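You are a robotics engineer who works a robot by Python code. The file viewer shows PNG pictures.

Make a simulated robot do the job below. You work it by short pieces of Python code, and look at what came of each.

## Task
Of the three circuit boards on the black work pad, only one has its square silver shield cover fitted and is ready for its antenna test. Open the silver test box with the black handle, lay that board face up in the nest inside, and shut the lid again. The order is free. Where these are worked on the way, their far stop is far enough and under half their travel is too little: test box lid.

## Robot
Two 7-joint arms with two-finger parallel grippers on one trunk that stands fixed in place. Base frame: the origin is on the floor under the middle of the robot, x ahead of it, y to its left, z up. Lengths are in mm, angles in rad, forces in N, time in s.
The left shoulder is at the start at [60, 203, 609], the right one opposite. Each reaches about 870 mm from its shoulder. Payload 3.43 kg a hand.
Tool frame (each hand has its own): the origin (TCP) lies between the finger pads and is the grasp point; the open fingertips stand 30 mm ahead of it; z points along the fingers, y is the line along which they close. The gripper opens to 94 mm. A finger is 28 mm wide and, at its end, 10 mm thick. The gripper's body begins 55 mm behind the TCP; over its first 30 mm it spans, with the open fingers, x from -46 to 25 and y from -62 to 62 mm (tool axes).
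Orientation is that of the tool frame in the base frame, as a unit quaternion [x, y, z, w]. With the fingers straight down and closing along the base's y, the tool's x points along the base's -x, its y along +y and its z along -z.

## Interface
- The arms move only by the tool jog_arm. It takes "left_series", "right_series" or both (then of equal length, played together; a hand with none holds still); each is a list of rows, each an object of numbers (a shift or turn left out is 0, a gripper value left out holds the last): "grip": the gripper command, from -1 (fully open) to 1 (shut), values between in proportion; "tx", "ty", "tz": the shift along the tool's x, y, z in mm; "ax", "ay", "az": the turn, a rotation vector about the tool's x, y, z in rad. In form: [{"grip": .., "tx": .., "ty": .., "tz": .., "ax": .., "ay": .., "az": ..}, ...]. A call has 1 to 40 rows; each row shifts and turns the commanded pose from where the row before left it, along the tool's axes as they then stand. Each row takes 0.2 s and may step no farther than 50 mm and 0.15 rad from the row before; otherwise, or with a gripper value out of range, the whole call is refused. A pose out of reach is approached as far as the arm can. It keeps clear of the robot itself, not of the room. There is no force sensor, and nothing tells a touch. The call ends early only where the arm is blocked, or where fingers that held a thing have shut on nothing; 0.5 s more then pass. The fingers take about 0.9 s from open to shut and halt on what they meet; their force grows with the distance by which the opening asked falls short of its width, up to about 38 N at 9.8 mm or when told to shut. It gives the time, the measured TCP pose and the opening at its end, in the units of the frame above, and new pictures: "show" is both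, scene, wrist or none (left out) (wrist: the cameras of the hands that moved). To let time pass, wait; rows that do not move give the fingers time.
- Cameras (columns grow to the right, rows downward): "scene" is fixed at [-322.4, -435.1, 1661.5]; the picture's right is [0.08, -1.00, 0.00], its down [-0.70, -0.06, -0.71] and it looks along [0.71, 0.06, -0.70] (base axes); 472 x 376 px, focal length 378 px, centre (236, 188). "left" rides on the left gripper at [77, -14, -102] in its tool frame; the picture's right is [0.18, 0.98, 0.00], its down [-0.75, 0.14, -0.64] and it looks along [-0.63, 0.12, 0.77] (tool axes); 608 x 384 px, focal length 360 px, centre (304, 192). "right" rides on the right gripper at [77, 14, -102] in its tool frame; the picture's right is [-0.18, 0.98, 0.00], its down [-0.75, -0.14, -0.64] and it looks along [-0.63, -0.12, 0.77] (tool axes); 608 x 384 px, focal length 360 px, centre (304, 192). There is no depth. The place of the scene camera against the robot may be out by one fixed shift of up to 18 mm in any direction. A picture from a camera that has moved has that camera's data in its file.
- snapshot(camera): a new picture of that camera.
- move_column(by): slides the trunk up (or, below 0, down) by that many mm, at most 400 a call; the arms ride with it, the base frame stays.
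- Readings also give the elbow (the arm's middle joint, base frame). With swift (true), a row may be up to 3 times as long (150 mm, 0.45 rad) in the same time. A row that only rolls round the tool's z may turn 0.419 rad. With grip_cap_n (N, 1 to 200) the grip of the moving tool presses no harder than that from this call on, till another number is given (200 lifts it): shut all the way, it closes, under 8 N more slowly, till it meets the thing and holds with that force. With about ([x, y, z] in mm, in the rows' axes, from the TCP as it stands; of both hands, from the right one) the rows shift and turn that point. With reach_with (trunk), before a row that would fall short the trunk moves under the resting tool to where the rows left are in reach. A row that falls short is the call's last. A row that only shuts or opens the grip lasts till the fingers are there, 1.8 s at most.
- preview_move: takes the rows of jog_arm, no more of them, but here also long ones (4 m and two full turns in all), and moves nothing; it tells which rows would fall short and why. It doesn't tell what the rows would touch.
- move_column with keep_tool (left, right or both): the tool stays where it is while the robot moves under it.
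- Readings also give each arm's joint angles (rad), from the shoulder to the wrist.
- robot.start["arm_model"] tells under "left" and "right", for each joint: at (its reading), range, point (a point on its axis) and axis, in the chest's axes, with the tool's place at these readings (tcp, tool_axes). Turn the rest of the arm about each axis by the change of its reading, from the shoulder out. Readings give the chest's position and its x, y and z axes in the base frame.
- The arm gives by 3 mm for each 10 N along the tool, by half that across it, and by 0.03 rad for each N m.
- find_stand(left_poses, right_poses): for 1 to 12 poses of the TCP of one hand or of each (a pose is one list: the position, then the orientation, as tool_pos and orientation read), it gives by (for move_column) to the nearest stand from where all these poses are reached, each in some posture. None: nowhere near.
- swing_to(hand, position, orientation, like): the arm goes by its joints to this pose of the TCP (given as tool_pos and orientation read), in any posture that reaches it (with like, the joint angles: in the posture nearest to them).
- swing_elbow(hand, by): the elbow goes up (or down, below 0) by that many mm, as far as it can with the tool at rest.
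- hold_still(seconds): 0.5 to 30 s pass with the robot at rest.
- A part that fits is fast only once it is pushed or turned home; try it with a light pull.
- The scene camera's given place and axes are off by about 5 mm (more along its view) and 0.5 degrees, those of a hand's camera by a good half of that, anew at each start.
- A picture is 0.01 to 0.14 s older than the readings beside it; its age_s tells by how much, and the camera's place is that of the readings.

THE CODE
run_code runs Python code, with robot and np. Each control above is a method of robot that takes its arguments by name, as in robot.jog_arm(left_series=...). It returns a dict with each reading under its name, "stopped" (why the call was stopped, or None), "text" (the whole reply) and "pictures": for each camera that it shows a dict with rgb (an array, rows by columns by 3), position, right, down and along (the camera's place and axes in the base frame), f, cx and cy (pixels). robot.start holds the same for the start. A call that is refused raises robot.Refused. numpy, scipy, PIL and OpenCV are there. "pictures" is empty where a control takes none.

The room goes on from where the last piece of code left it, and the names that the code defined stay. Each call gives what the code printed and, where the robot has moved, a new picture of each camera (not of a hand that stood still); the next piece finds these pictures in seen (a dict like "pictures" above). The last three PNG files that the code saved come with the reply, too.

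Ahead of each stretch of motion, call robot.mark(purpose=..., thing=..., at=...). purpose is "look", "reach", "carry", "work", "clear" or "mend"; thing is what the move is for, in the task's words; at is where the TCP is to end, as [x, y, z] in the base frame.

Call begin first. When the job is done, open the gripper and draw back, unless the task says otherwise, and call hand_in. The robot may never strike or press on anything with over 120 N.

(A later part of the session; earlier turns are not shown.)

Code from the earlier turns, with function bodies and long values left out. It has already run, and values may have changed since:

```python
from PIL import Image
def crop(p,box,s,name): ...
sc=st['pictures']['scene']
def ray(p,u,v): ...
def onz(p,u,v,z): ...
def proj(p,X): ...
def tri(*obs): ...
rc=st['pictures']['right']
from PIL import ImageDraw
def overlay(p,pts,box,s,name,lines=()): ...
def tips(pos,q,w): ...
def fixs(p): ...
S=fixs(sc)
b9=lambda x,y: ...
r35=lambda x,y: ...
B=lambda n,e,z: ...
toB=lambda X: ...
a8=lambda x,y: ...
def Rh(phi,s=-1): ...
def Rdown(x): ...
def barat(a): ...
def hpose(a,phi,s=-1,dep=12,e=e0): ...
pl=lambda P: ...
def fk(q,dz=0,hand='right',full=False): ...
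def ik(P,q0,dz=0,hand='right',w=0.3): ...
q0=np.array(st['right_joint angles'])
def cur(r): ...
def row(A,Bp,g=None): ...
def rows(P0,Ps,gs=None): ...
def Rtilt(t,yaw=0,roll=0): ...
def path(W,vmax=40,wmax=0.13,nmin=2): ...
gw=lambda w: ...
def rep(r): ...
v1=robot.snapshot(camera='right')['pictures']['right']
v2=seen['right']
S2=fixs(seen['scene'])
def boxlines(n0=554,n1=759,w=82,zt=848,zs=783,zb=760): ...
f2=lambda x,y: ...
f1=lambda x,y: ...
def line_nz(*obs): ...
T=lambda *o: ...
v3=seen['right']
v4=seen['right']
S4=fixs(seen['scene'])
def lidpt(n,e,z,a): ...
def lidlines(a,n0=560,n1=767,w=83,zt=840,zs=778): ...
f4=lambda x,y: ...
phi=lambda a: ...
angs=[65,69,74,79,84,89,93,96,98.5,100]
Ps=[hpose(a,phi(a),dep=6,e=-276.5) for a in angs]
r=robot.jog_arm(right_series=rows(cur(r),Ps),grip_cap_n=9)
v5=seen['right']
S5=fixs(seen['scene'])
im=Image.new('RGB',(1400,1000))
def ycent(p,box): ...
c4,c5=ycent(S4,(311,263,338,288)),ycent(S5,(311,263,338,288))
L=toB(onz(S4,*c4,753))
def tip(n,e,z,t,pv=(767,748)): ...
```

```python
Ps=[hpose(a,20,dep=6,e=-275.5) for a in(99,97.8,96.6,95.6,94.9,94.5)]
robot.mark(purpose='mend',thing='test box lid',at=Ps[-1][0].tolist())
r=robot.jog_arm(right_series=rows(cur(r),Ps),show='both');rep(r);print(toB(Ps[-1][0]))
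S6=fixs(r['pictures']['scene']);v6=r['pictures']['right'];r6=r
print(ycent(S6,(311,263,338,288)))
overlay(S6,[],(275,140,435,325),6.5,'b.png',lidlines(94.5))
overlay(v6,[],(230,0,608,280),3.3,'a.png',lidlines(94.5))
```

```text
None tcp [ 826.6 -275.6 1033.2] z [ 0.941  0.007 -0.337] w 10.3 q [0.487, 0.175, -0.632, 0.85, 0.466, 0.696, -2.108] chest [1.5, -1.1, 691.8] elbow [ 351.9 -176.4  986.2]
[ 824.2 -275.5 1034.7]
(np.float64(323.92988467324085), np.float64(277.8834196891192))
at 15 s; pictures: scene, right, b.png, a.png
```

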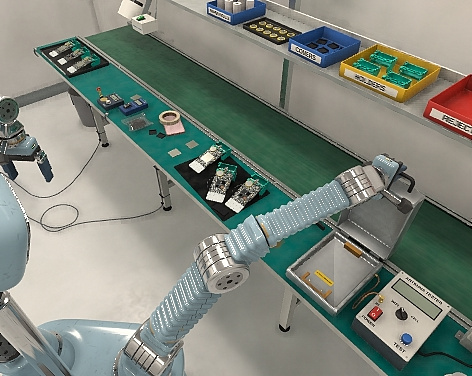

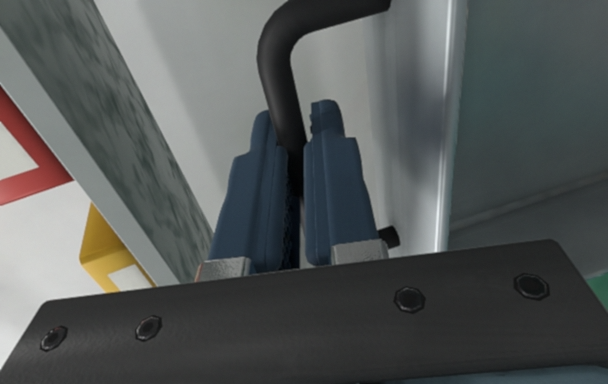

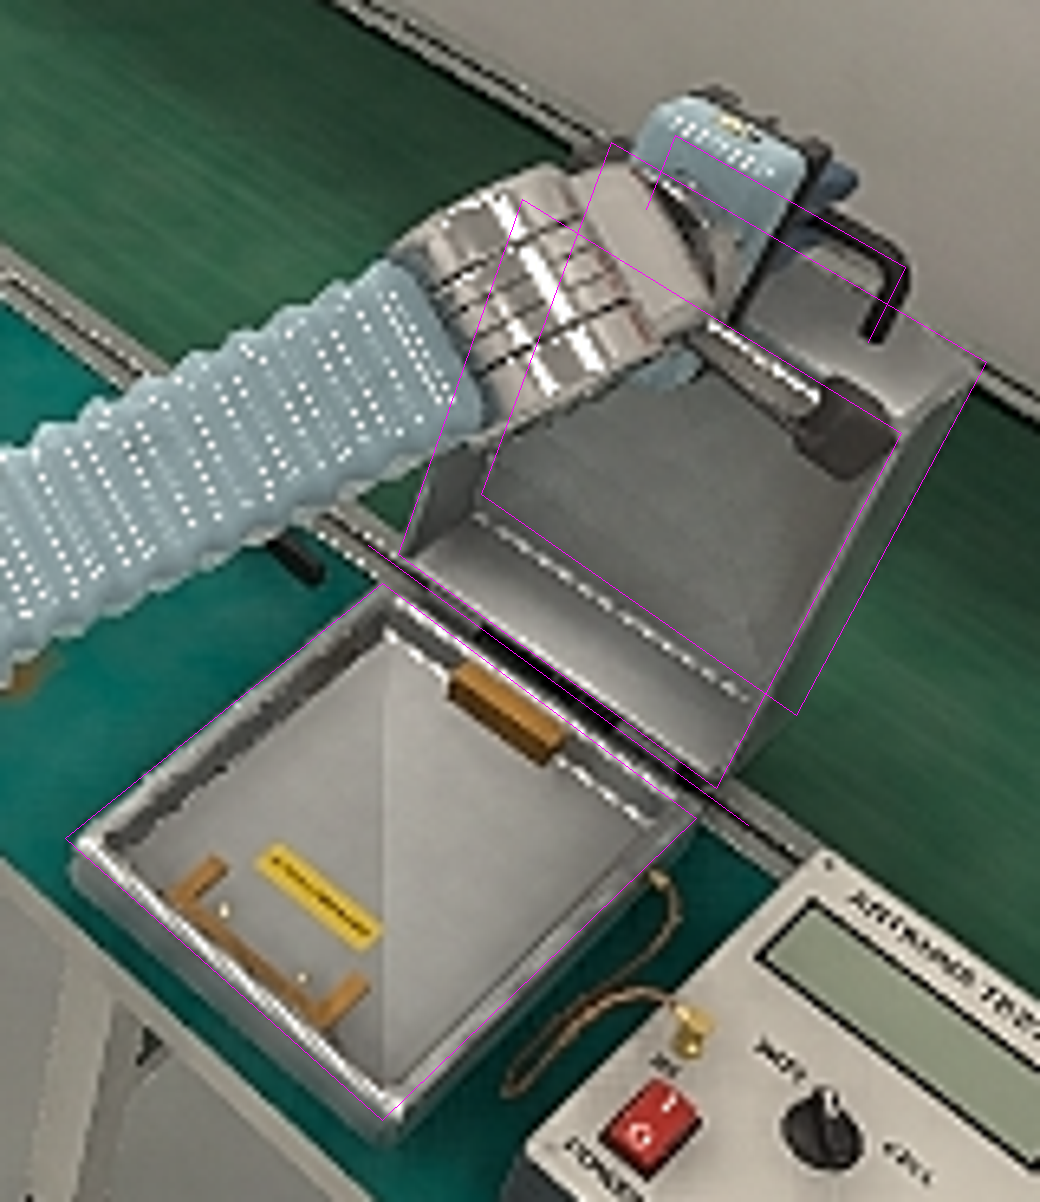

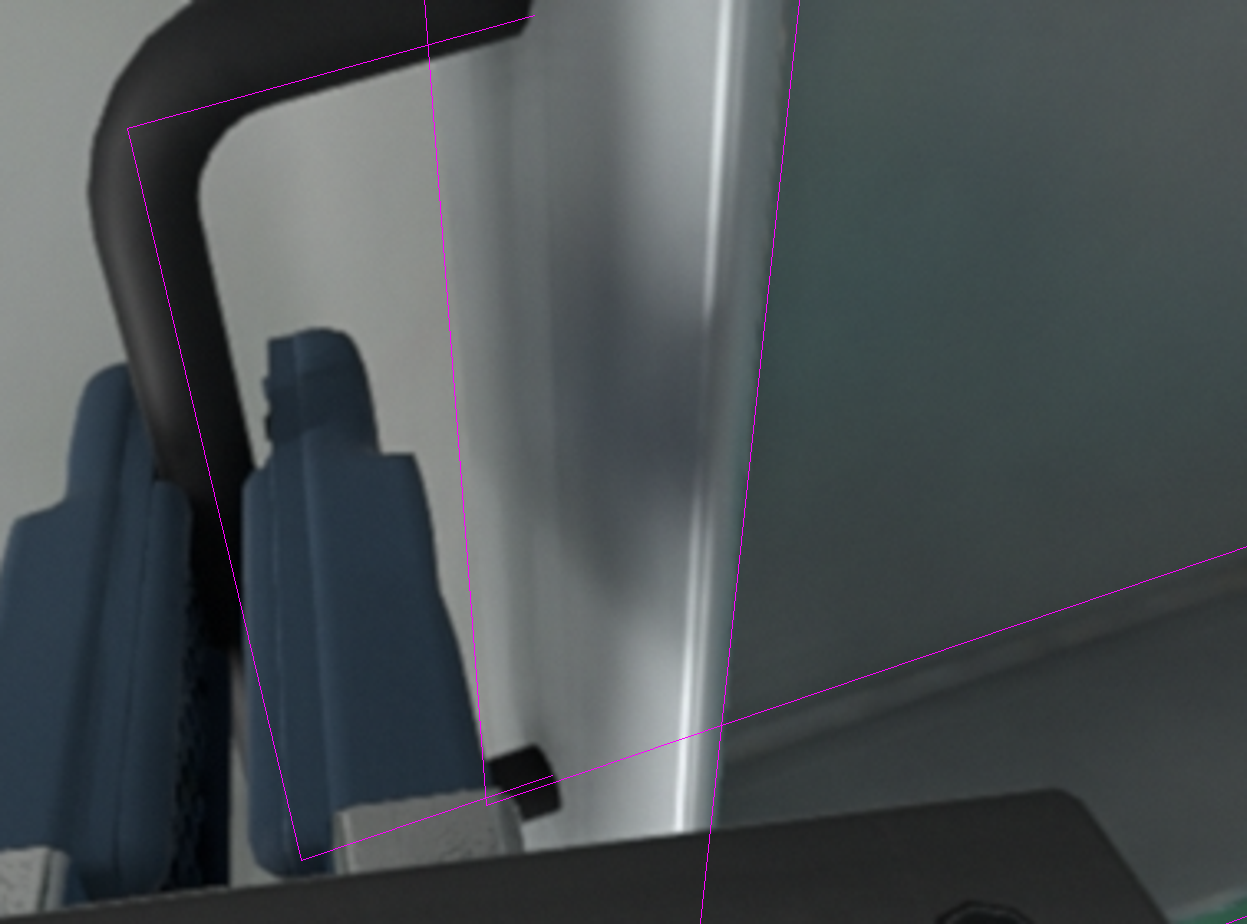

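```python
Pc=cur(r6)
camT=Pc[1].T@(np.array(v6['position'])-Pc[0]);camR=Pc[1].T@np.column_stack([v6['right'],v6['down'],v6['along']])
print(camT,camR.round(3))
def camof(P):
    M=P[1]@camR;return dict(position=P[0]+P[1]@camT,right=M[:,0],down=M[:,1],along=M[:,2],f=359.5,cx=304,cy=192)
nest=[B(575,-235,760),B(575,-315,760),B(755,-250,765),B(755,-300,765)]
for q in((230,320),(312,386),(285,283),(362,345),(475,128),(568,190),(378,258)):
    print('board',toB(onz(S,*a8(*q),765)),toB(onz(S,*a8(*q),778)))
brd=[onz(S,*a8(*q),770) for q in((230,320),(312,386),(475,128),(568,190))]
rad=np.radians
for P in [(B(620,-220,985),Rtilt(rad(5),rad(10))),(B(600,-220,970),Rtilt(rad(5),rad(10))),(B(570,-200,950),Rtilt(rad(5),rad(10))),(B(550,-190,930),Rtilt(rad(5),rad(5))),(B(550,-190,930),Rtilt(rad(0),rad(5)))]:
    print(toB(P[0]),[proj(camof(P),X).round().tolist() for X in nest],ik(P,q0,84)[0].round(2))
for P in [(B(560,200,900),Rtilt(rad(8),rad(10))),(B(570,220,890),Rtilt(rad(10),rad(10))),(B(550,180,910),Rtilt(rad(5),rad(10))),(B(610,295,850),Rtilt(rad(20),rad(10)))]:
    print(toB(P[0]),[proj(camof(P),X).round().tolist() for X in brd],ik(P,q0,84))
```

```text
[  77.58702284   14.93904418 -101.04221319] [[-0.183 -0.754 -0.631]
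 [ 0.983 -0.14  -0.117]
 [-0.    -0.641  0.767]]
board [620.7 338.2 765. ] [612.9 325.4 778. ]
board [622.2 279.5 765. ] [614.3 267.5 778. ]
board [654.3 342.6 765. ] [646.  329.7 778. ]
board [654.9 286.6 765. ] [646.6 274.5 778. ]
board [790.7 375.  765. ] [780.4 361.6 778. ]
board [793.9 310.1 765. ] [783.5 297.6 778. ]
board [696.7 329.1 765. ] [687.7 316.3 778. ]
[ 620. -220.  985.] [[277.0, -81.0], [164.0, -80.0], [273.0, 132.0], [225.0, 133.0]] [ 0.07  0.18 -0.97  0.65 -0.    1.98 -0.42]
[ 600. -220.  970.] [[278.0, -43.0], [166.0, -42.0], [274.0, 156.0], [227.0, 157.0]] [ 1.    0.04  0.29  0.81 -0.28  1.95 -0.27]
[ 570. -200.  950.] [[252.0, 11.0], [144.0, 13.0], [256.0, 190.0], [210.0, 190.0]] [ 1.2  -0.13  0.41  1.12 -0.18  1.8  -0.26]
[ 550. -190.  930.] [[243.0, 55.0], [139.0, 65.0], [264.0, 218.0], [219.0, 222.0]] [ 1.33 -0.25  0.45  1.31 -0.1   1.7  -0.22]
[ 550. -190.  930.] [[248.0, 74.0], [148.0, 84.0], [267.0, 239.0], [221.0, 242.0]] [ 1.26 -0.18  0.46  1.24 -0.17  1.8  -0.17]
[560. 200. 900.] [[484.0, 102.0], [403.0, 106.0], [460.0, 237.0], [400.0, 240.0]] (array([-0.07710114,  0.39457591,  0.26909217,  1.00740484, -0.55527606,
        1.75005815,  0.80871854]), np.float64(0.0018331730668280763))
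[570. 220. 890.] [[465.0, 92.0], [379.0, 95.0], [445.0, 231.0], [383.0, 234.0]] (array([-0.11903691,  0.44153796,  0.22123155,  0.97721672, -0.57041842,
        1.70673493,  0.8108084 ]), np.float64(0.0014426161802168274))
[550. 180. 910.] [[501.0, 117.0], [424.0, 120.0], [476.0, 248.0], [417.0, 251.0]] (array([-0.04256237,  0.35980951,  0.29661607,  1.01246418, -0.52091182,
        1.81116221,  0.79543593]), np.float64(0.0014755037516304959))
[610. 295. 850.] [[371.0, 47.0], [252.0, 54.0], [381.0, 206.0], [309.0, 211.0]] (array([-0.23736034,  0.62283803,  0.0635717 ,  0.86625764, -0.63710537,
        1.51089731,  0.83039509]), np.float64(0.0014551322286652552))
at 15 s; pictures: none, as the robot has not moved
```

```python
P0=cur(r);Popen=P0
W1=(P0[0]-50*P0[1][:,2],P0[1]);W2=(B(560,-235,940),Rtilt(rad(4),rad(3)))
Ps=path([P0,W1,W2],vmax=36)
gs=[gw(28)]*3+list(np.linspace(gw(34),-1,len(Ps)-3))
rw=[dict(grip=gw(28))]+rows(P0,Ps,gs)
pv=robot.preview_move(right_series=rw)['text'];print(len(rw),pv)
if 'every row' in pv:
    robot.mark(purpose='clear',thing='test box lid',at=W2[0].tolist())
    r=robot.jog_arm(right_series=rw);rep(r)
```

```text
18 every row is in reach
None tcp [ 560.3 -234.   940.7] z [ 0.064 -0.002 -0.998] w 94.1 q [0.51, -0.148, -0.225, 1.154, -0.298, 1.812, -0.141] chest [1.3, -0.6, 691.7] elbow [ 255.1 -199.3 1017.6]
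at 20 s; pictures: scene, right
```

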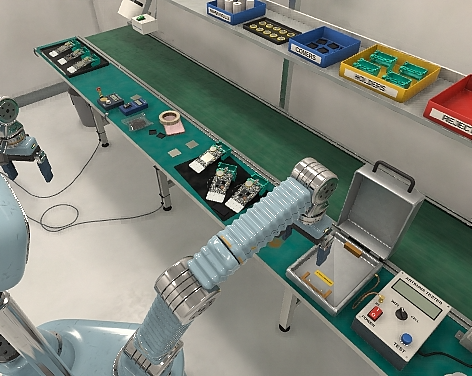

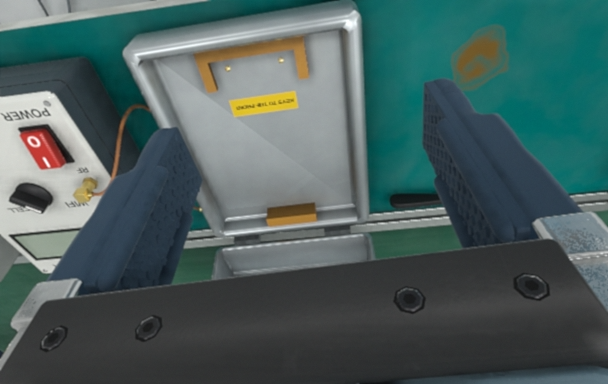

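```python
v7=seen['right'];S7=fixs(seen['scene']);r7=r
def avg(cam,n=6):
    ps=[robot.snapshot(camera=cam)['pictures'][cam] for i in range(n)]
    p=dict(ps[-1]);p['rgb']=np.mean([q['rgb'] for q in ps],0).round().astype(np.uint8);return p
crop(v7,(180,25,330,125),8,'a.png')
crop(v7,(210,180,380,260),7,'b.png')
Image.fromarray(v7['rgb']).crop((110,0,390,280)).rotate(180).resize((1120,1120),Image.BICUBIC).save('c.png')
```

```text
at 20 s; pictures: a.png, b.png, c.png
```

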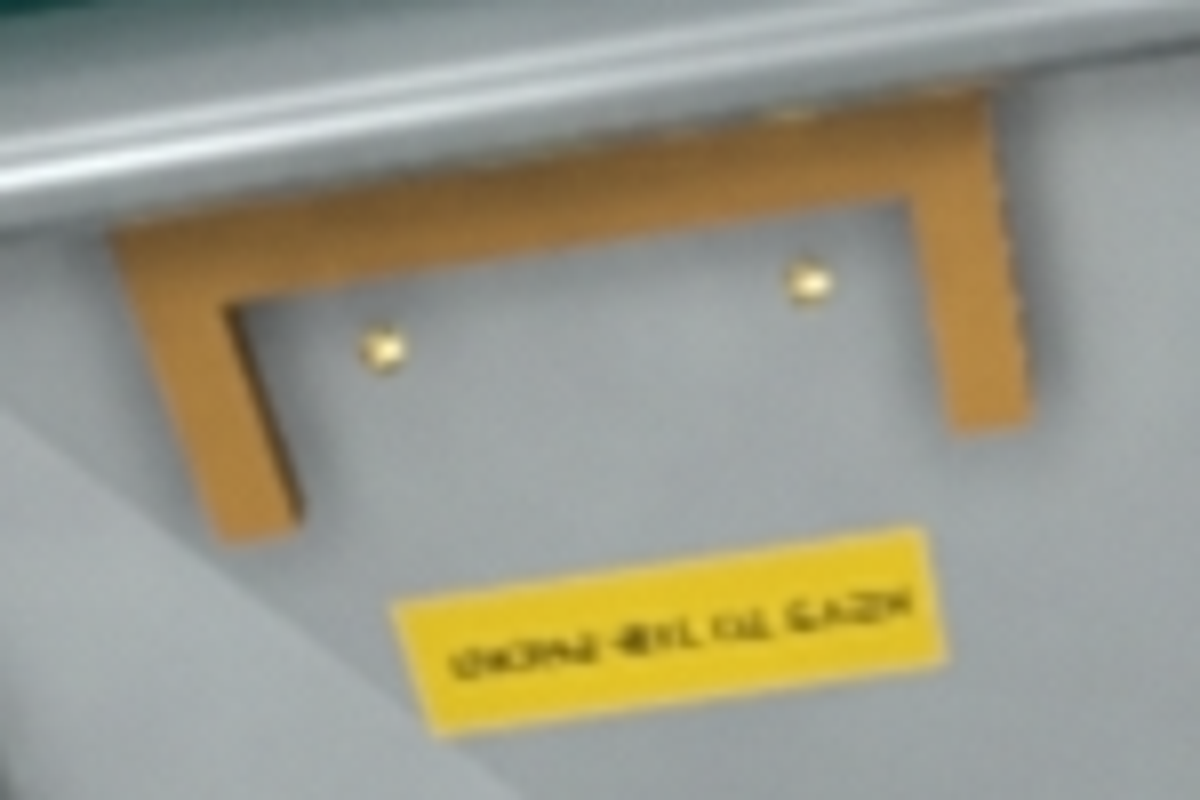

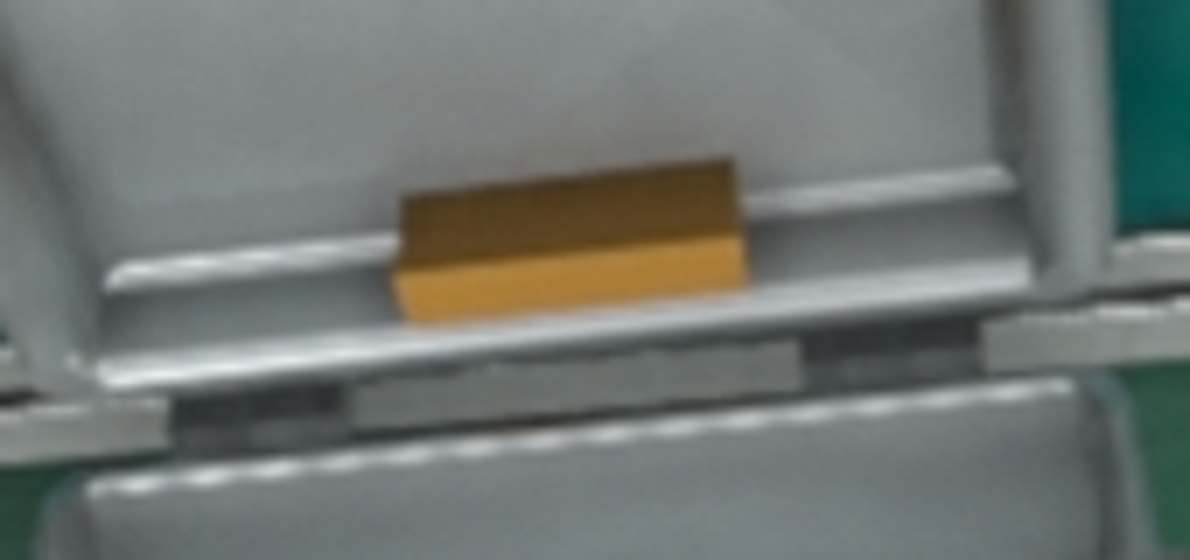

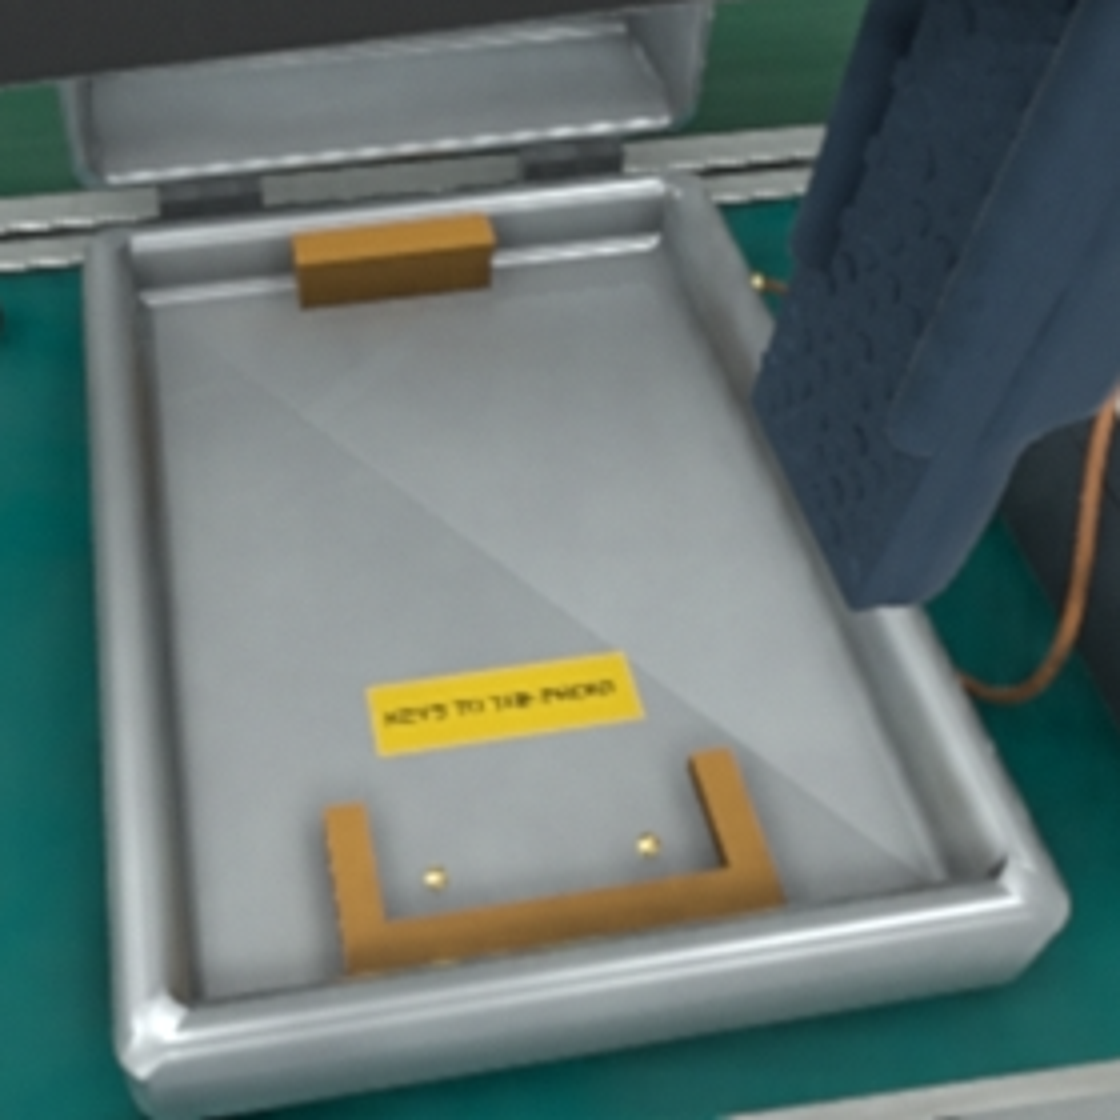

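```python
fa=lambda x,y:(180+x/8,25+y/8);fb=lambda x,y:(210+x/7,180+y/7)
n7=dict(inR=fa(222,305),inL=fa(908,197),tipRi=fa(290,537),tipLi=fa(952,438),tipRo=fa(220,548),tipLo=fa(1035,426),outR=fa(108,232),outL=fa(988,90),tipRb=fa(305,518),pinR=fa(384,350),pinL=fa(809,282),
 labRn=fa(390,605),labLn=fa(923,524),labLf=fa(949,662),labRf=fa(433,740),stopRb=fb(401,199),stopLb=fb(734,157),stopRt=fb(394,272),stopLt=fb(743,232))
for k,q in n7.items():print(k,toB(onz(v7,*q,752)),toB(onz(v7,*q,760)),toB(onz(v7,*q,768)))
print('stain',T((v1,*f1(1095,812)),(v7,478,57)))
print('label',T((S7,*ycent(S7,(311,263,338,288))),(v7,*ycent(v7,(225,88,303,120)))))
P0=cur(r);W3=(B(575,235,885),Rtilt(rad(11),rad(10)))
Ps=path([P0,W3],vmax=45);rw=rows(P0,Ps)
pv=robot.preview_move(right_series=rw)['text'];print(len(rw),pv)
if 'every row' in pv:
    robot.mark(purpose='reach',thing='circuit board with the shield cover',at=W3[0].tolist())
    r=robot.jog_arm(right_series=rw);rep(r)
```

```text
inR [ 591.2 -315.7  752. ] [ 587.9 -313.2  760. ] [ 584.7 -310.6  768. ]
inL [ 589.5 -245.   752. ] [ 586.3 -244.4  760. ] [ 583.1 -243.8  768. ]
tipRi [ 617.1 -316.5  752. ] [ 613.1 -313.9  760. ] [ 609.1 -311.3  768. ]
tipLi [ 615.3 -244.2  752. ] [ 611.4 -243.6  760. ] [ 607.5 -243.1  768. ]
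tipRo [ 617.3 -324.4  752. ] [ 613.4 -321.6  760. ] [ 609.4 -318.8  768. ]
tipLo [ 615.1 -235.4  752. ] [ 611.2 -235.   760. ] [ 607.3 -234.7  768. ]
outR [ 582.4 -324.7  752. ] [ 579.4 -321.8  760. ] [ 576.4 -319.   768. ]
outL [ 580.3 -235.8  752. ] [ 577.3 -235.4  760. ] [ 574.4 -235.1  768. ]
tipRb [ 615.1 -314.3  752. ] [ 611.2 -311.7  760. ] [ 607.3 -309.2  768. ]
pinR [ 598.  -300.7  752. ] [ 594.6 -298.6  760. ] [ 591.1 -296.4  768. ]
pinL [ 596.7 -256.2  752. ] [ 593.3 -255.3  760. ] [ 589.9 -254.4  768. ]
labRn [ 626.4 -308.1  752. ] [ 622.2 -305.7  760. ] [ 618.  -303.3  768. ]
labLn [ 624.7 -248.7  752. ] [ 620.5 -248.   760. ] [ 616.3 -247.3  768. ]
labLf [ 641.6 -248.2  752. ] [ 637.  -247.5  760. ] [ 632.3 -246.9  768. ]
labRf [ 643.7 -307.9  752. ] [ 639.  -305.5  760. ] [ 634.3 -303.2  768. ]
stopRb [ 765.5 -301.8  752. ] [ 757.4 -299.6  760. ] [ 749.2 -297.4  768. ]
stopLb [ 763.3 -246.9  752. ] [ 755.2 -246.2  760. ] [ 747.1 -245.6  768. ]
stopRt [ 782.8 -306.5  752. ] [ 774.1 -304.1  760. ] [ 765.5 -301.8  768. ]
stopLt [ 781.  -247.3  752. ] [ 772.5 -246.6  760. ] [ 763.9 -246.   768. ]
stain (array([ 612.9, -101.8,  757.6]), [1.4, 1.4])
label (array([ 625.3, -275. ,  766.5]), [0.5, 0.5])
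12 every row is in reach
None tcp [575.2 235.  882. ] z [ 0.189  0.028 -0.982] w 94.1 q [-0.079, 0.489, 0.325, 0.941, -0.648, 1.716, 0.85] chest [2.6, 0.3, 691.7] elbow [370.9 -22.  970.1]
at 23 s; pictures: scene, right
```

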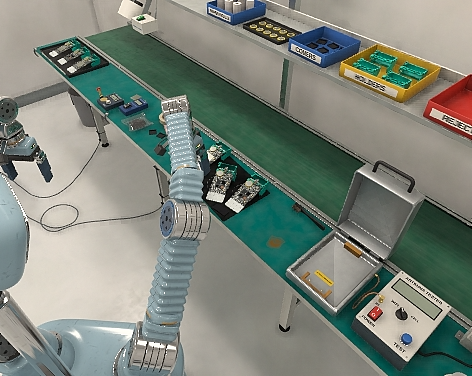

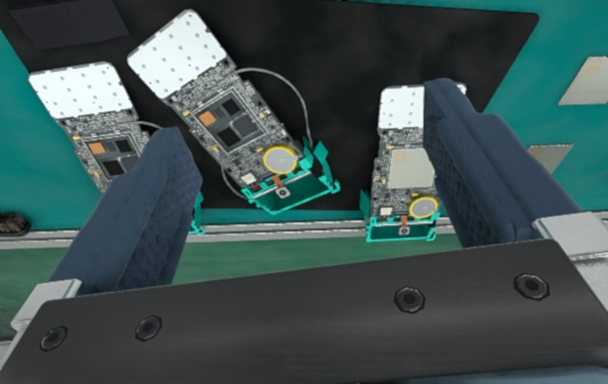

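```python
v8=seen['right'];S8=fixs(seen['scene']);r8=r
crop(v8,(340,70,490,255),6,'a.png')
crop(v8,(110,0,360,230),4.5,'b.png')
Sa=dict(S);Sa['rgb']=np.mean([p['rgb'] for p in(S,S2,S4,S5,S6,S7)],0).round().astype(np.uint8)
crop(Sa,(160,130,240,180),15,'c.png')
```

```text
at 23 s; pictures: a.png, b.png, c.png
```

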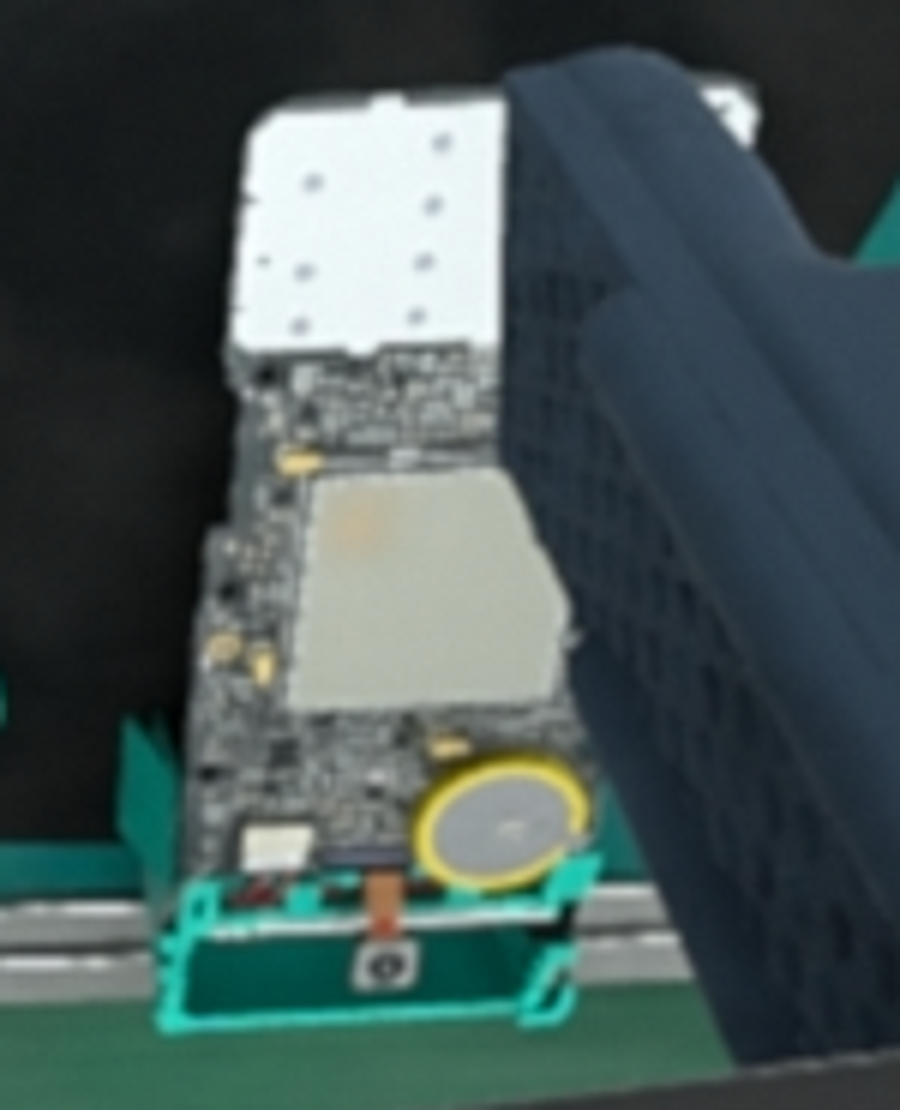

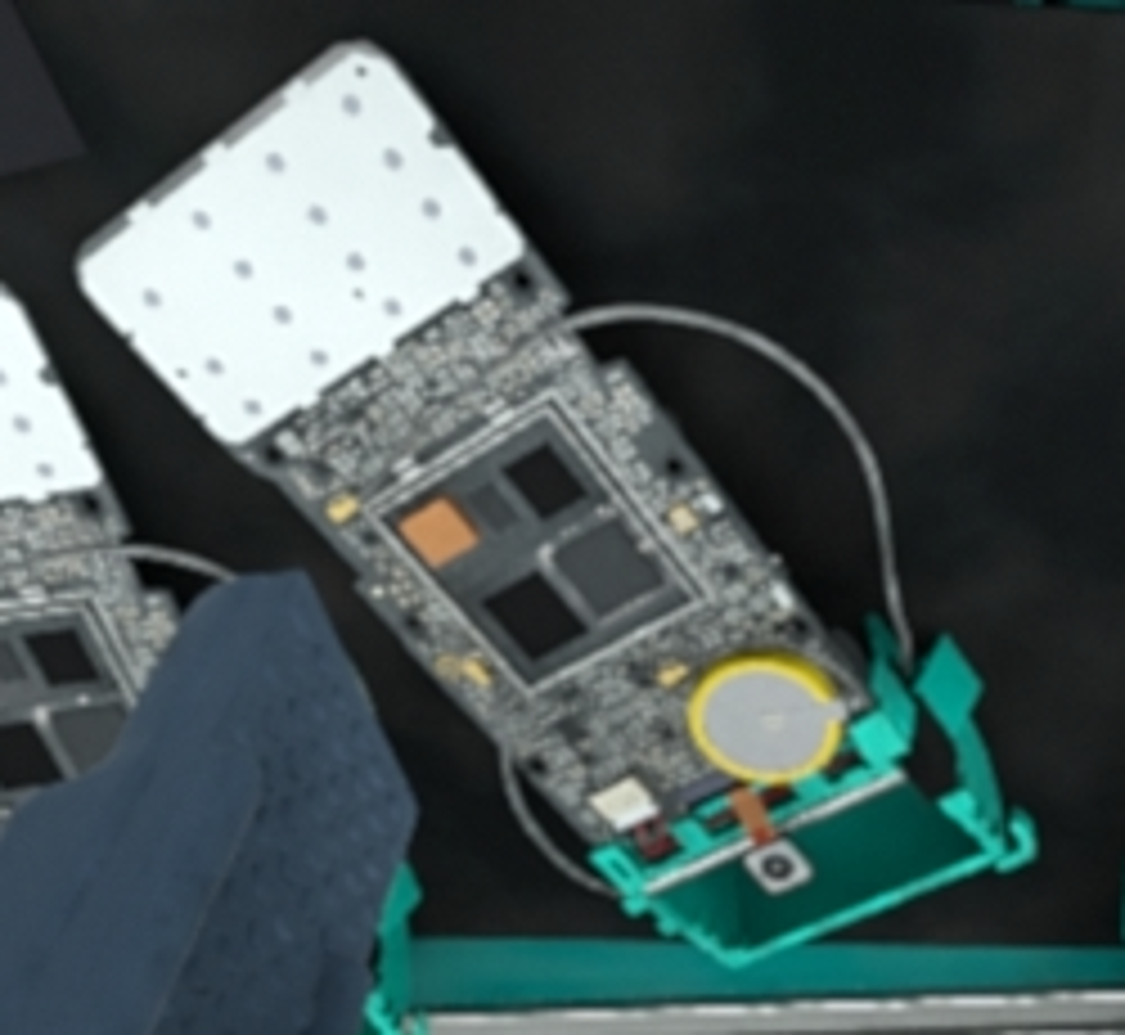

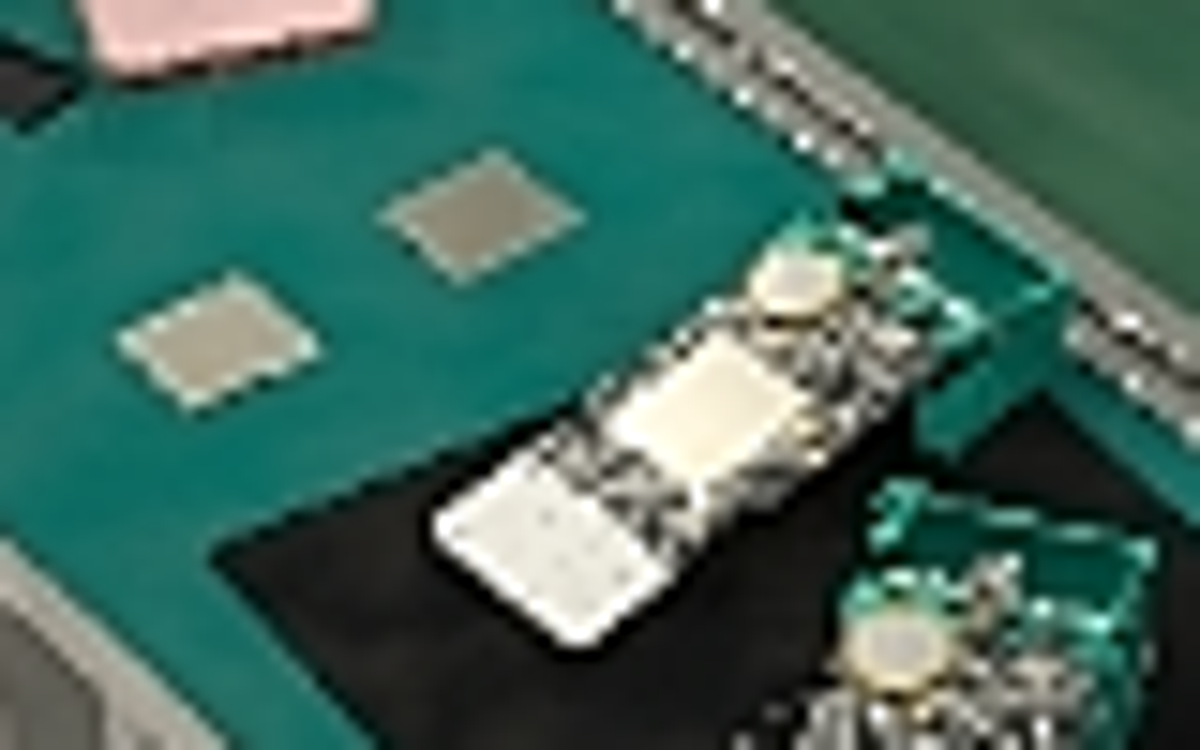

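```python
g8=lambda x,y:(340+x/6,70+y/6);h8=lambda x,y:(110+x/4.5,y/4.5);c15=lambda x,y:(160+x/15,130+y/15)
for k,a,b in [('coin',g8(502,828),c15(796,282)),('shield nR',g8(313,478),c15(697,485)),('shield fR',g8(290,710),c15(812,400)),('shield fL',g8(552,697),c15(725,333)),
  ('key fR',g8(232,350),c15(678,572)),('key nR',g8(252,112),c15(578,657)),('hold fR',g8(165,1028),c15(1065,272)),('hold fL',g8(572,1018),c15(898,152)),('pad',(539,14),c15(205,555)),('cover1',(557,105),c15(325,350)),('cover1b',(589,55),c15(193,413)),('cover2',(573,144),c15(378,215)),('coin2',h8(765,722),c15(897,645)),('foot',g8(123,715),c15(945,462))]:
    print(k,T((v8,*a),(S,*b)))
```

```text
coin (array([733.3, 340.3, 780.6]), [1.9, 1.9])
shield nR (array([675.3, 305.8, 767.9]), [0.0, 0.0])
shield fR (array([711.8, 307.1, 775.1]), [1.3, 1.3])
shield fL (array([714.7, 345.3, 771.3]), [1.8, 1.8])
key fR (array([660.7, 294.4, 757.7]), [1.1, 1.1])
key nR (array([630.5, 293.7, 749.3]), [1.6, 1.6])
hold fR (array([783. , 297. , 783.2]), [1.3, 1.3])
hold fL (array([783.5, 363.2, 782.6]), [2.4, 2.4])
pad (array([585.5, 386.6, 743.2]), [0.5, 0.5])
cover1 (array([655.3, 435.2, 742. ]), [1.8, 1.8])
cover1b (array([623.6, 450.3, 727. ]), [0.2, 0.2])
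cover2 (array([692.3, 464.6, 748.7]), [2.0, 2.0])
coin2 (array([667.3, 219.1, 782.3]), [1.0, 1.0])
foot (array([737.9, 289.2, 753.1]), [1.7, 1.7])
at 23 s; pictures: none, as the robot has not moved
```

```python
P0=cur(r);W4=(B(615,323,838),Rtilt(rad(19),rad(2)))
Ps=path([P0,W4],vmax=30);rw=rows(P0,Ps)
for t in(18,20,22,25,28):
    print(t,robot.preview_move(right_series=rows(P0,Ps+[(B(690,326,785),Rtilt(rad(t),rad(2)))]))['text'])
pv=robot.preview_move(right_series=rw)['text'];print(len(rw),pv)
if 'every row' in pv:
    robot.mark(purpose='reach',thing='circuit board with the shield cover',at=W4[0].tolist())
    r=robot.jog_arm(right_series=rw);rep(r)
```

```text
18 right hand would fall short: row 6 (row 6: the arm is stretched; short by 42.0 mm and 0.0 rad; no clear posture reaches the last pose from here; it does with the tool turned by [0.367, -0.332, 0.157] rad about the base axes; with reach_with the robot looks for a place from which the rows are in reach)
20 right hand would fall short: row 6 (row 6: the arm is stretched; short by 24.0 mm and 0.0 rad; no clear posture reaches the last pose from here; it does with the tool turned by [0.367, -0.332, 0.175] rad about the base axes; with reach_with the robot looks for a place from which the rows are in reach)
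22 every row is in reach
25 every row is in reach
28 every row is in reach
5 every row is in reach
None tcp [614.6 323.7 839.1] z [ 0.328  0.011 -0.944] w 94.1 q [-0.208, 0.794, 0.23, 0.616, -0.791, 1.66, 0.955] chest [2.7, 0.4, 691.7] elbow [382.6  69.6 918.6]
at 24 s; pictures: scene, right
```

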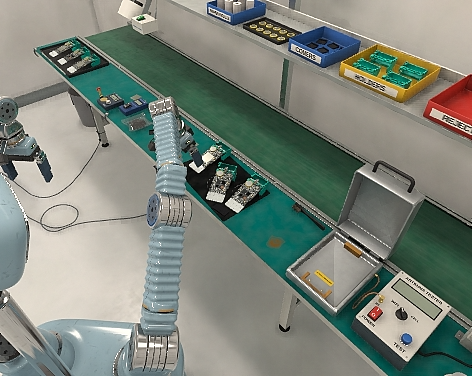

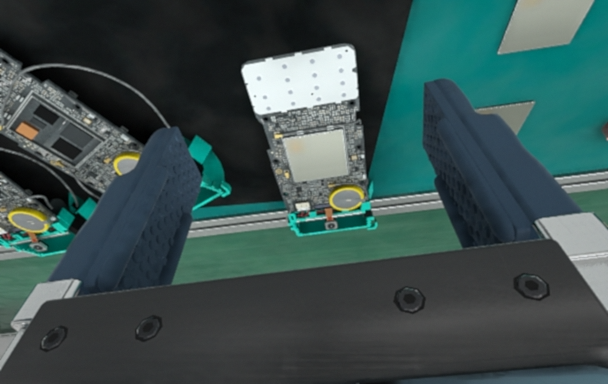

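```python
v9=seen['right'];S9=fixs(seen['scene']);r9=r
crop(v9,(230,35,390,245),6,'a.png')
crop(v9,(460,0,608,150),6,'b.png')
crop(v8,(490,0,608,190),6,'c.png')
```

```text
at 24 s; pictures: a.png, b.png, c.png
```

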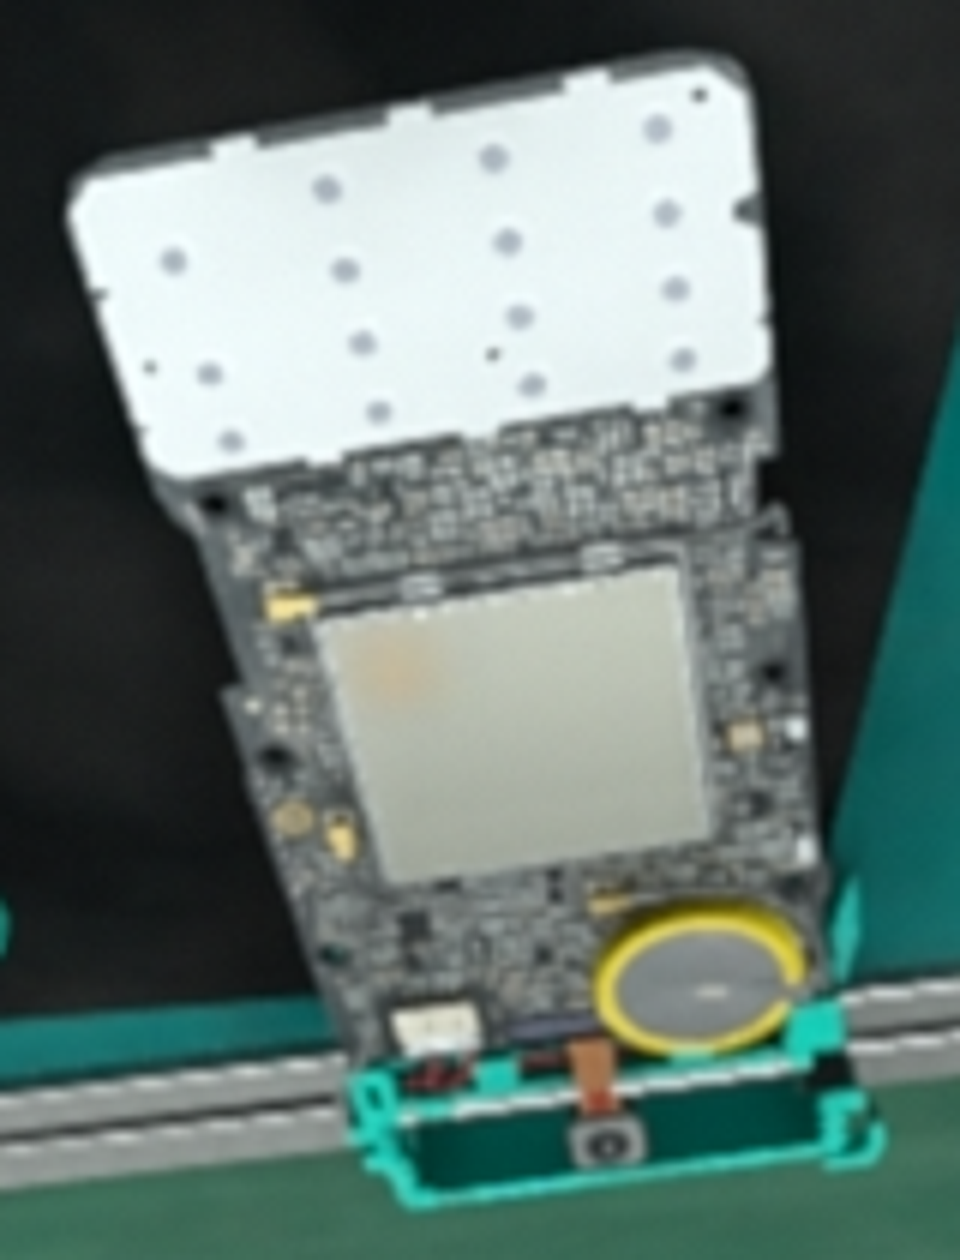

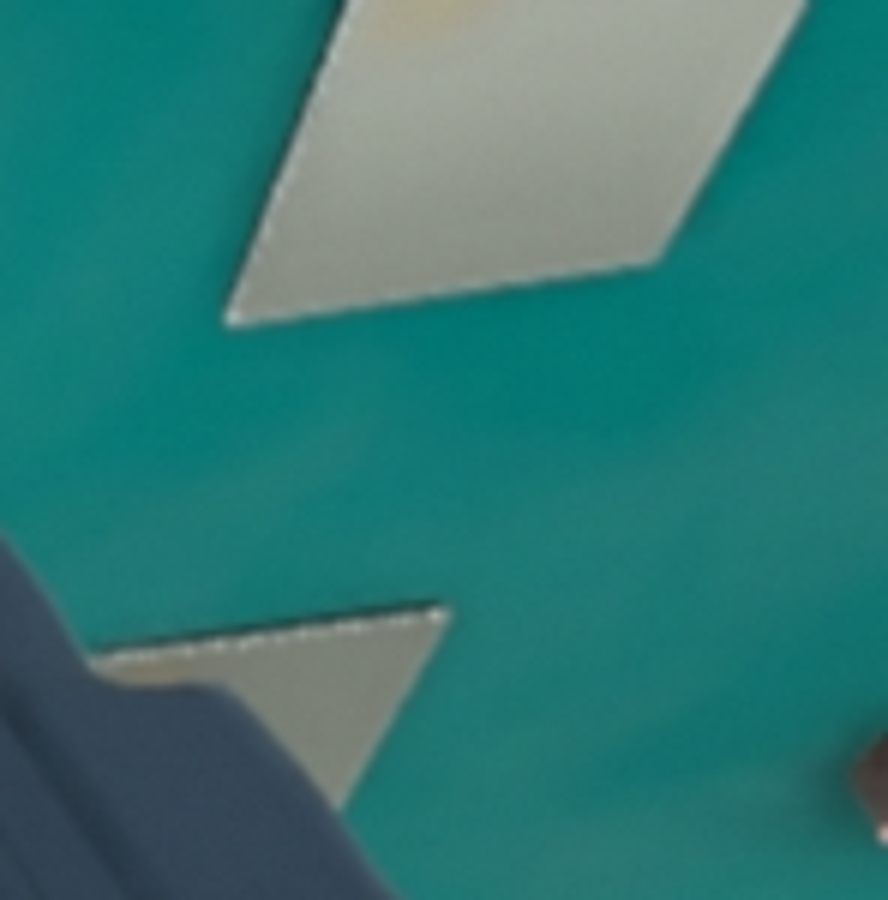

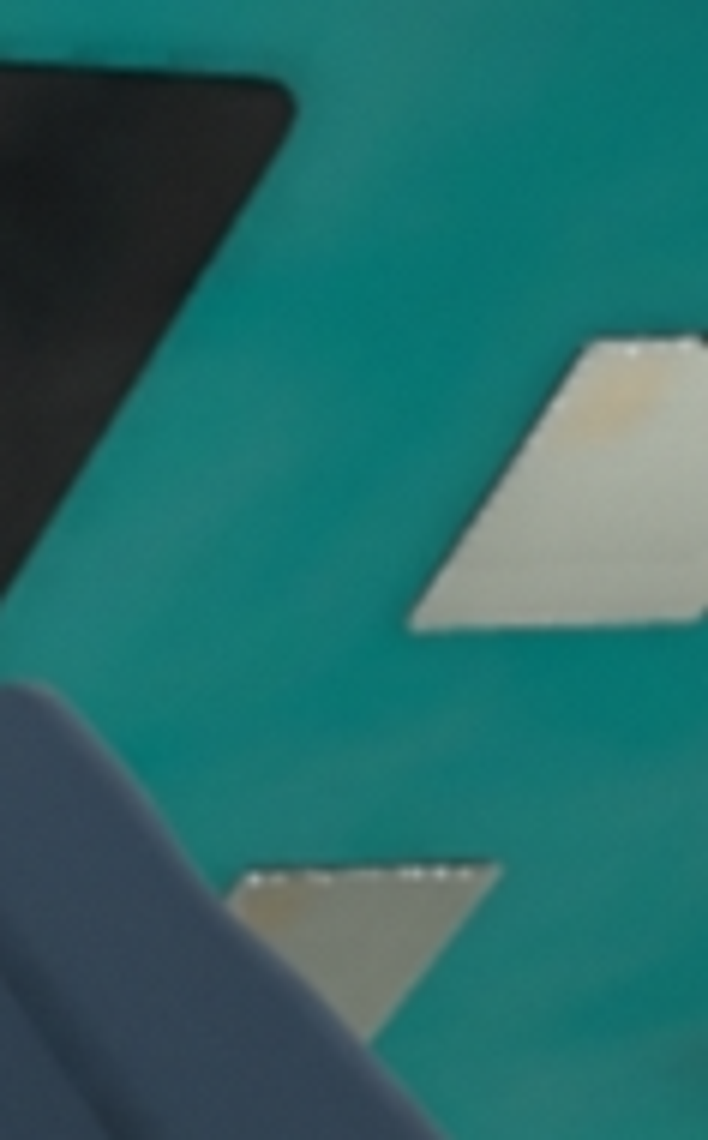

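```python
g9=lambda x,y:(230+x/6,35+y/6);k9=lambda x,y:(460+x/6,y/6);k8=lambda x,y:(490+x/6,y/6)
C89=dict(d1=(g8(313,182),g9(174,261)),d2=(g8(304,271),g9(210,374)),d3=(g8(300,326),g9(231,441)),d4=(g8(442,143),g9(327,189)),d5=(g8(433,205),g9(345,270)),d6=(g8(424,262),g9(362,344)),d7=(g8(417,316),g9(378,412)),
 h1=(g8(266,373),g9(214,503)),h2=(g8(230,590),g9(274,757)),h3=(g8(208,772),g9(333,955)),gold=(g8(224,647),g9(292,818)),notch=(g8(210,530),g9(222,690)),
 sNR=(g8(313,478),g9(315,625)),sFR=(g8(290,710),g9(388,885)),sFL=(g8(552,697),g9(711,835)),coin=(g8(502,828),g9(697,987)),cam=(g8(386,966),g9(606,1145)),hR=(g8(163,1030),g9(408,1207)),hL=(g8(570,1022),g9(880,1160)),
 c1=(k8(407,632),k9(222,329)),c2=(k8(503,865),k9(453,607)),c1b=(k8(700,620),k9(657,262)),orange2=(h8(438,532),(27,131)))
X89={}
for k,(a,b) in C89.items():
    X,res=tri((v8,*a),(v9,*b));X89[k]=X;print(k,toB(X),res)
pts=np.array([X89[k] for k in 'd1 d2 d3 d4 d5 d6 d7 h1 h2 h3 notch'.split()]);c=pts.mean(0);nrm=np.linalg.svd(pts-c)[2][2];nrm*=np.sign(nrm[2]);print(toB(nrm*1000),((pts-c)@nrm).round(1))
```

```text
d1 [633.8 299.5 762. ] [0.3, 0.3]
d2 [645.  300.  764.2] [0.3, 0.3]
d3 [651.8 300.4 766. ] [0.3, 0.3]
d4 [629.3 313.6 761.3] [0.3, 0.3]
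d5 [636.5 313.8 763.1] [0.3, 0.3]
d6 [643.7 314.  764.6] [0.3, 0.3]
d7 [650.4 314.2 766.3] [0.3, 0.3]
h1 [658.5 297.2 766.8] [0.3, 0.3]
h2 [690.1 296.3 773.8] [0.2, 0.2]
h3 [721.1 296.7 780.1] [0.1, 0.1]
gold [699.  296.4 775.8] [0.0, 0.0]
notch [681.3 292.8 771.1] [0.2, 0.2]
sNR [671.2 304.3 772.4] [0.3, 0.3]
sFR [706.  305.6 781.3] [0.0, 0.0]
sFL [704.7 341.1 781.3] [0.3, 0.3]
coin [726.1 338.  787.6] [0.2, 0.2]
cam [750.6 325.1 794.4] [0.2, 0.2]
hR [779.2 296.4 786.8] [0.2, 0.2]
hL [775.7 360.4 789.6] [0.6, 0.6]
c1 [641.9 420.2 761.9] [0.0, 0.0]
c2 [681. 454. 762.] [0.0, 0.0]
c1b [639.7 452.9 764.1] [0.1, 0.1]
orange2 [636.1 171.9 772.6] [0.3, 0.3]
[-206.4  -50.1  977.2] [ 0.2 -0.   0.3 -0.3 -0.  -0.1  0.2 -0.1  0.3 -0.  -0.4]
at 24 s; pictures: none, as the robot has not moved
```

```python
from scipy.ndimage import map_coordinates, gaussian_filter
def greenness(p):
    a=p['rgb'].astype(float);return a[...,0]
def edge(p,a,b,n=8,half=4,ch=None):
    a=np.array(a,float);b=np.array(b,float);t=(b-a)/np.linalg.norm(b-a);m=np.array([-t[1],t[0]]);I=greenness(p) if ch is None else ch;out=[]
    s=np.arange(-half,half+.01,.25)
    for u in np.linspace(0,1,n):
        c=a+(b-a)*u;prof=np.mean([map_coordinates(I,[c[1]+s*m[1]+k*t[1]-.5,c[0]+s*m[0]+k*t[0]-.5],order=3,mode='nearest') for k in(-2,-1,0,1,2)],0)
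        g=np.abs(np.gradient(prof));w=np.clip(g-.6*g.max(),0,None);i=g.argmax();w[np.abs(s-s[i])>1.5]=0;out.append(c+m*(s*w).sum()/w.sum())
    return np.array(out)
TE={'rc':np.r_[edge(rc,(5,85),(130,146),3),edge(rc,(210,185),(365,256),3)],
    'v1':edge(v1,f1(30,15),f1(1240,672),6),
    'v2':edge(v2,f2(938,15),f2(949,480),5),
    'v3':edge(v3,(409,5),(407,245),6),
    'v7':edge(v7,(5,31),(200,2),6),
    'S':np.r_[edge(S7,(75,89),(145,152),4,2.5),edge(S2,(180,184),(255,252),4,2.5),edge(S7,(305,299),(380,367),4,2.5)]}
V=dict(rc=rc,v1=v1,v2=v2,v3=v3,v4=v4,v7=v7,v8=v8,v9=v9,S=sc)
im=Image.new('RGB',(1216,1152))
for i,(k,e_) in enumerate(TE.items()):
    a=Image.fromarray((V[k] if k!='S' else S2)['rgb']);d=ImageDraw.Draw(a)
    for u,v in e_:d.ellipse((u-2,v-2,u+2,v+2),outline=(255,0,0))
    im.paste(a,(608*(i%2),384*(i//2)))
    c=e_.mean(0);m=np.linalg.svd(e_-c)[2][1];print(k,((e_-c)@m).round(2))
im.save('a.png')
crop(v7,(0,50,160,280),5,'b.png')
crop(S7,(345,265,455,370),10,'c.png')
```

```text
rc [ 0.15 -0.01 -0.09 -0.18 -0.03  0.16]
v1 [-0.05 -0.03  0.09  0.05 -0.01 -0.06]
v2 [ 0.13 -0.07 -0.21  0.11  0.04]
v3 [ 0.09 -0.08 -0.   -0.02 -0.09  0.1 ]
v7 [ 0.06 -0.04 -0.06  0.05 -0.07  0.05]
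S [ 1.7  -0.53 -0.48 -0.52 -0.3  -0.23 -0.21 -0.06  0.04  0.12  0.19  0.26]
at 24 s; pictures: a.png, b.png, c.png
```

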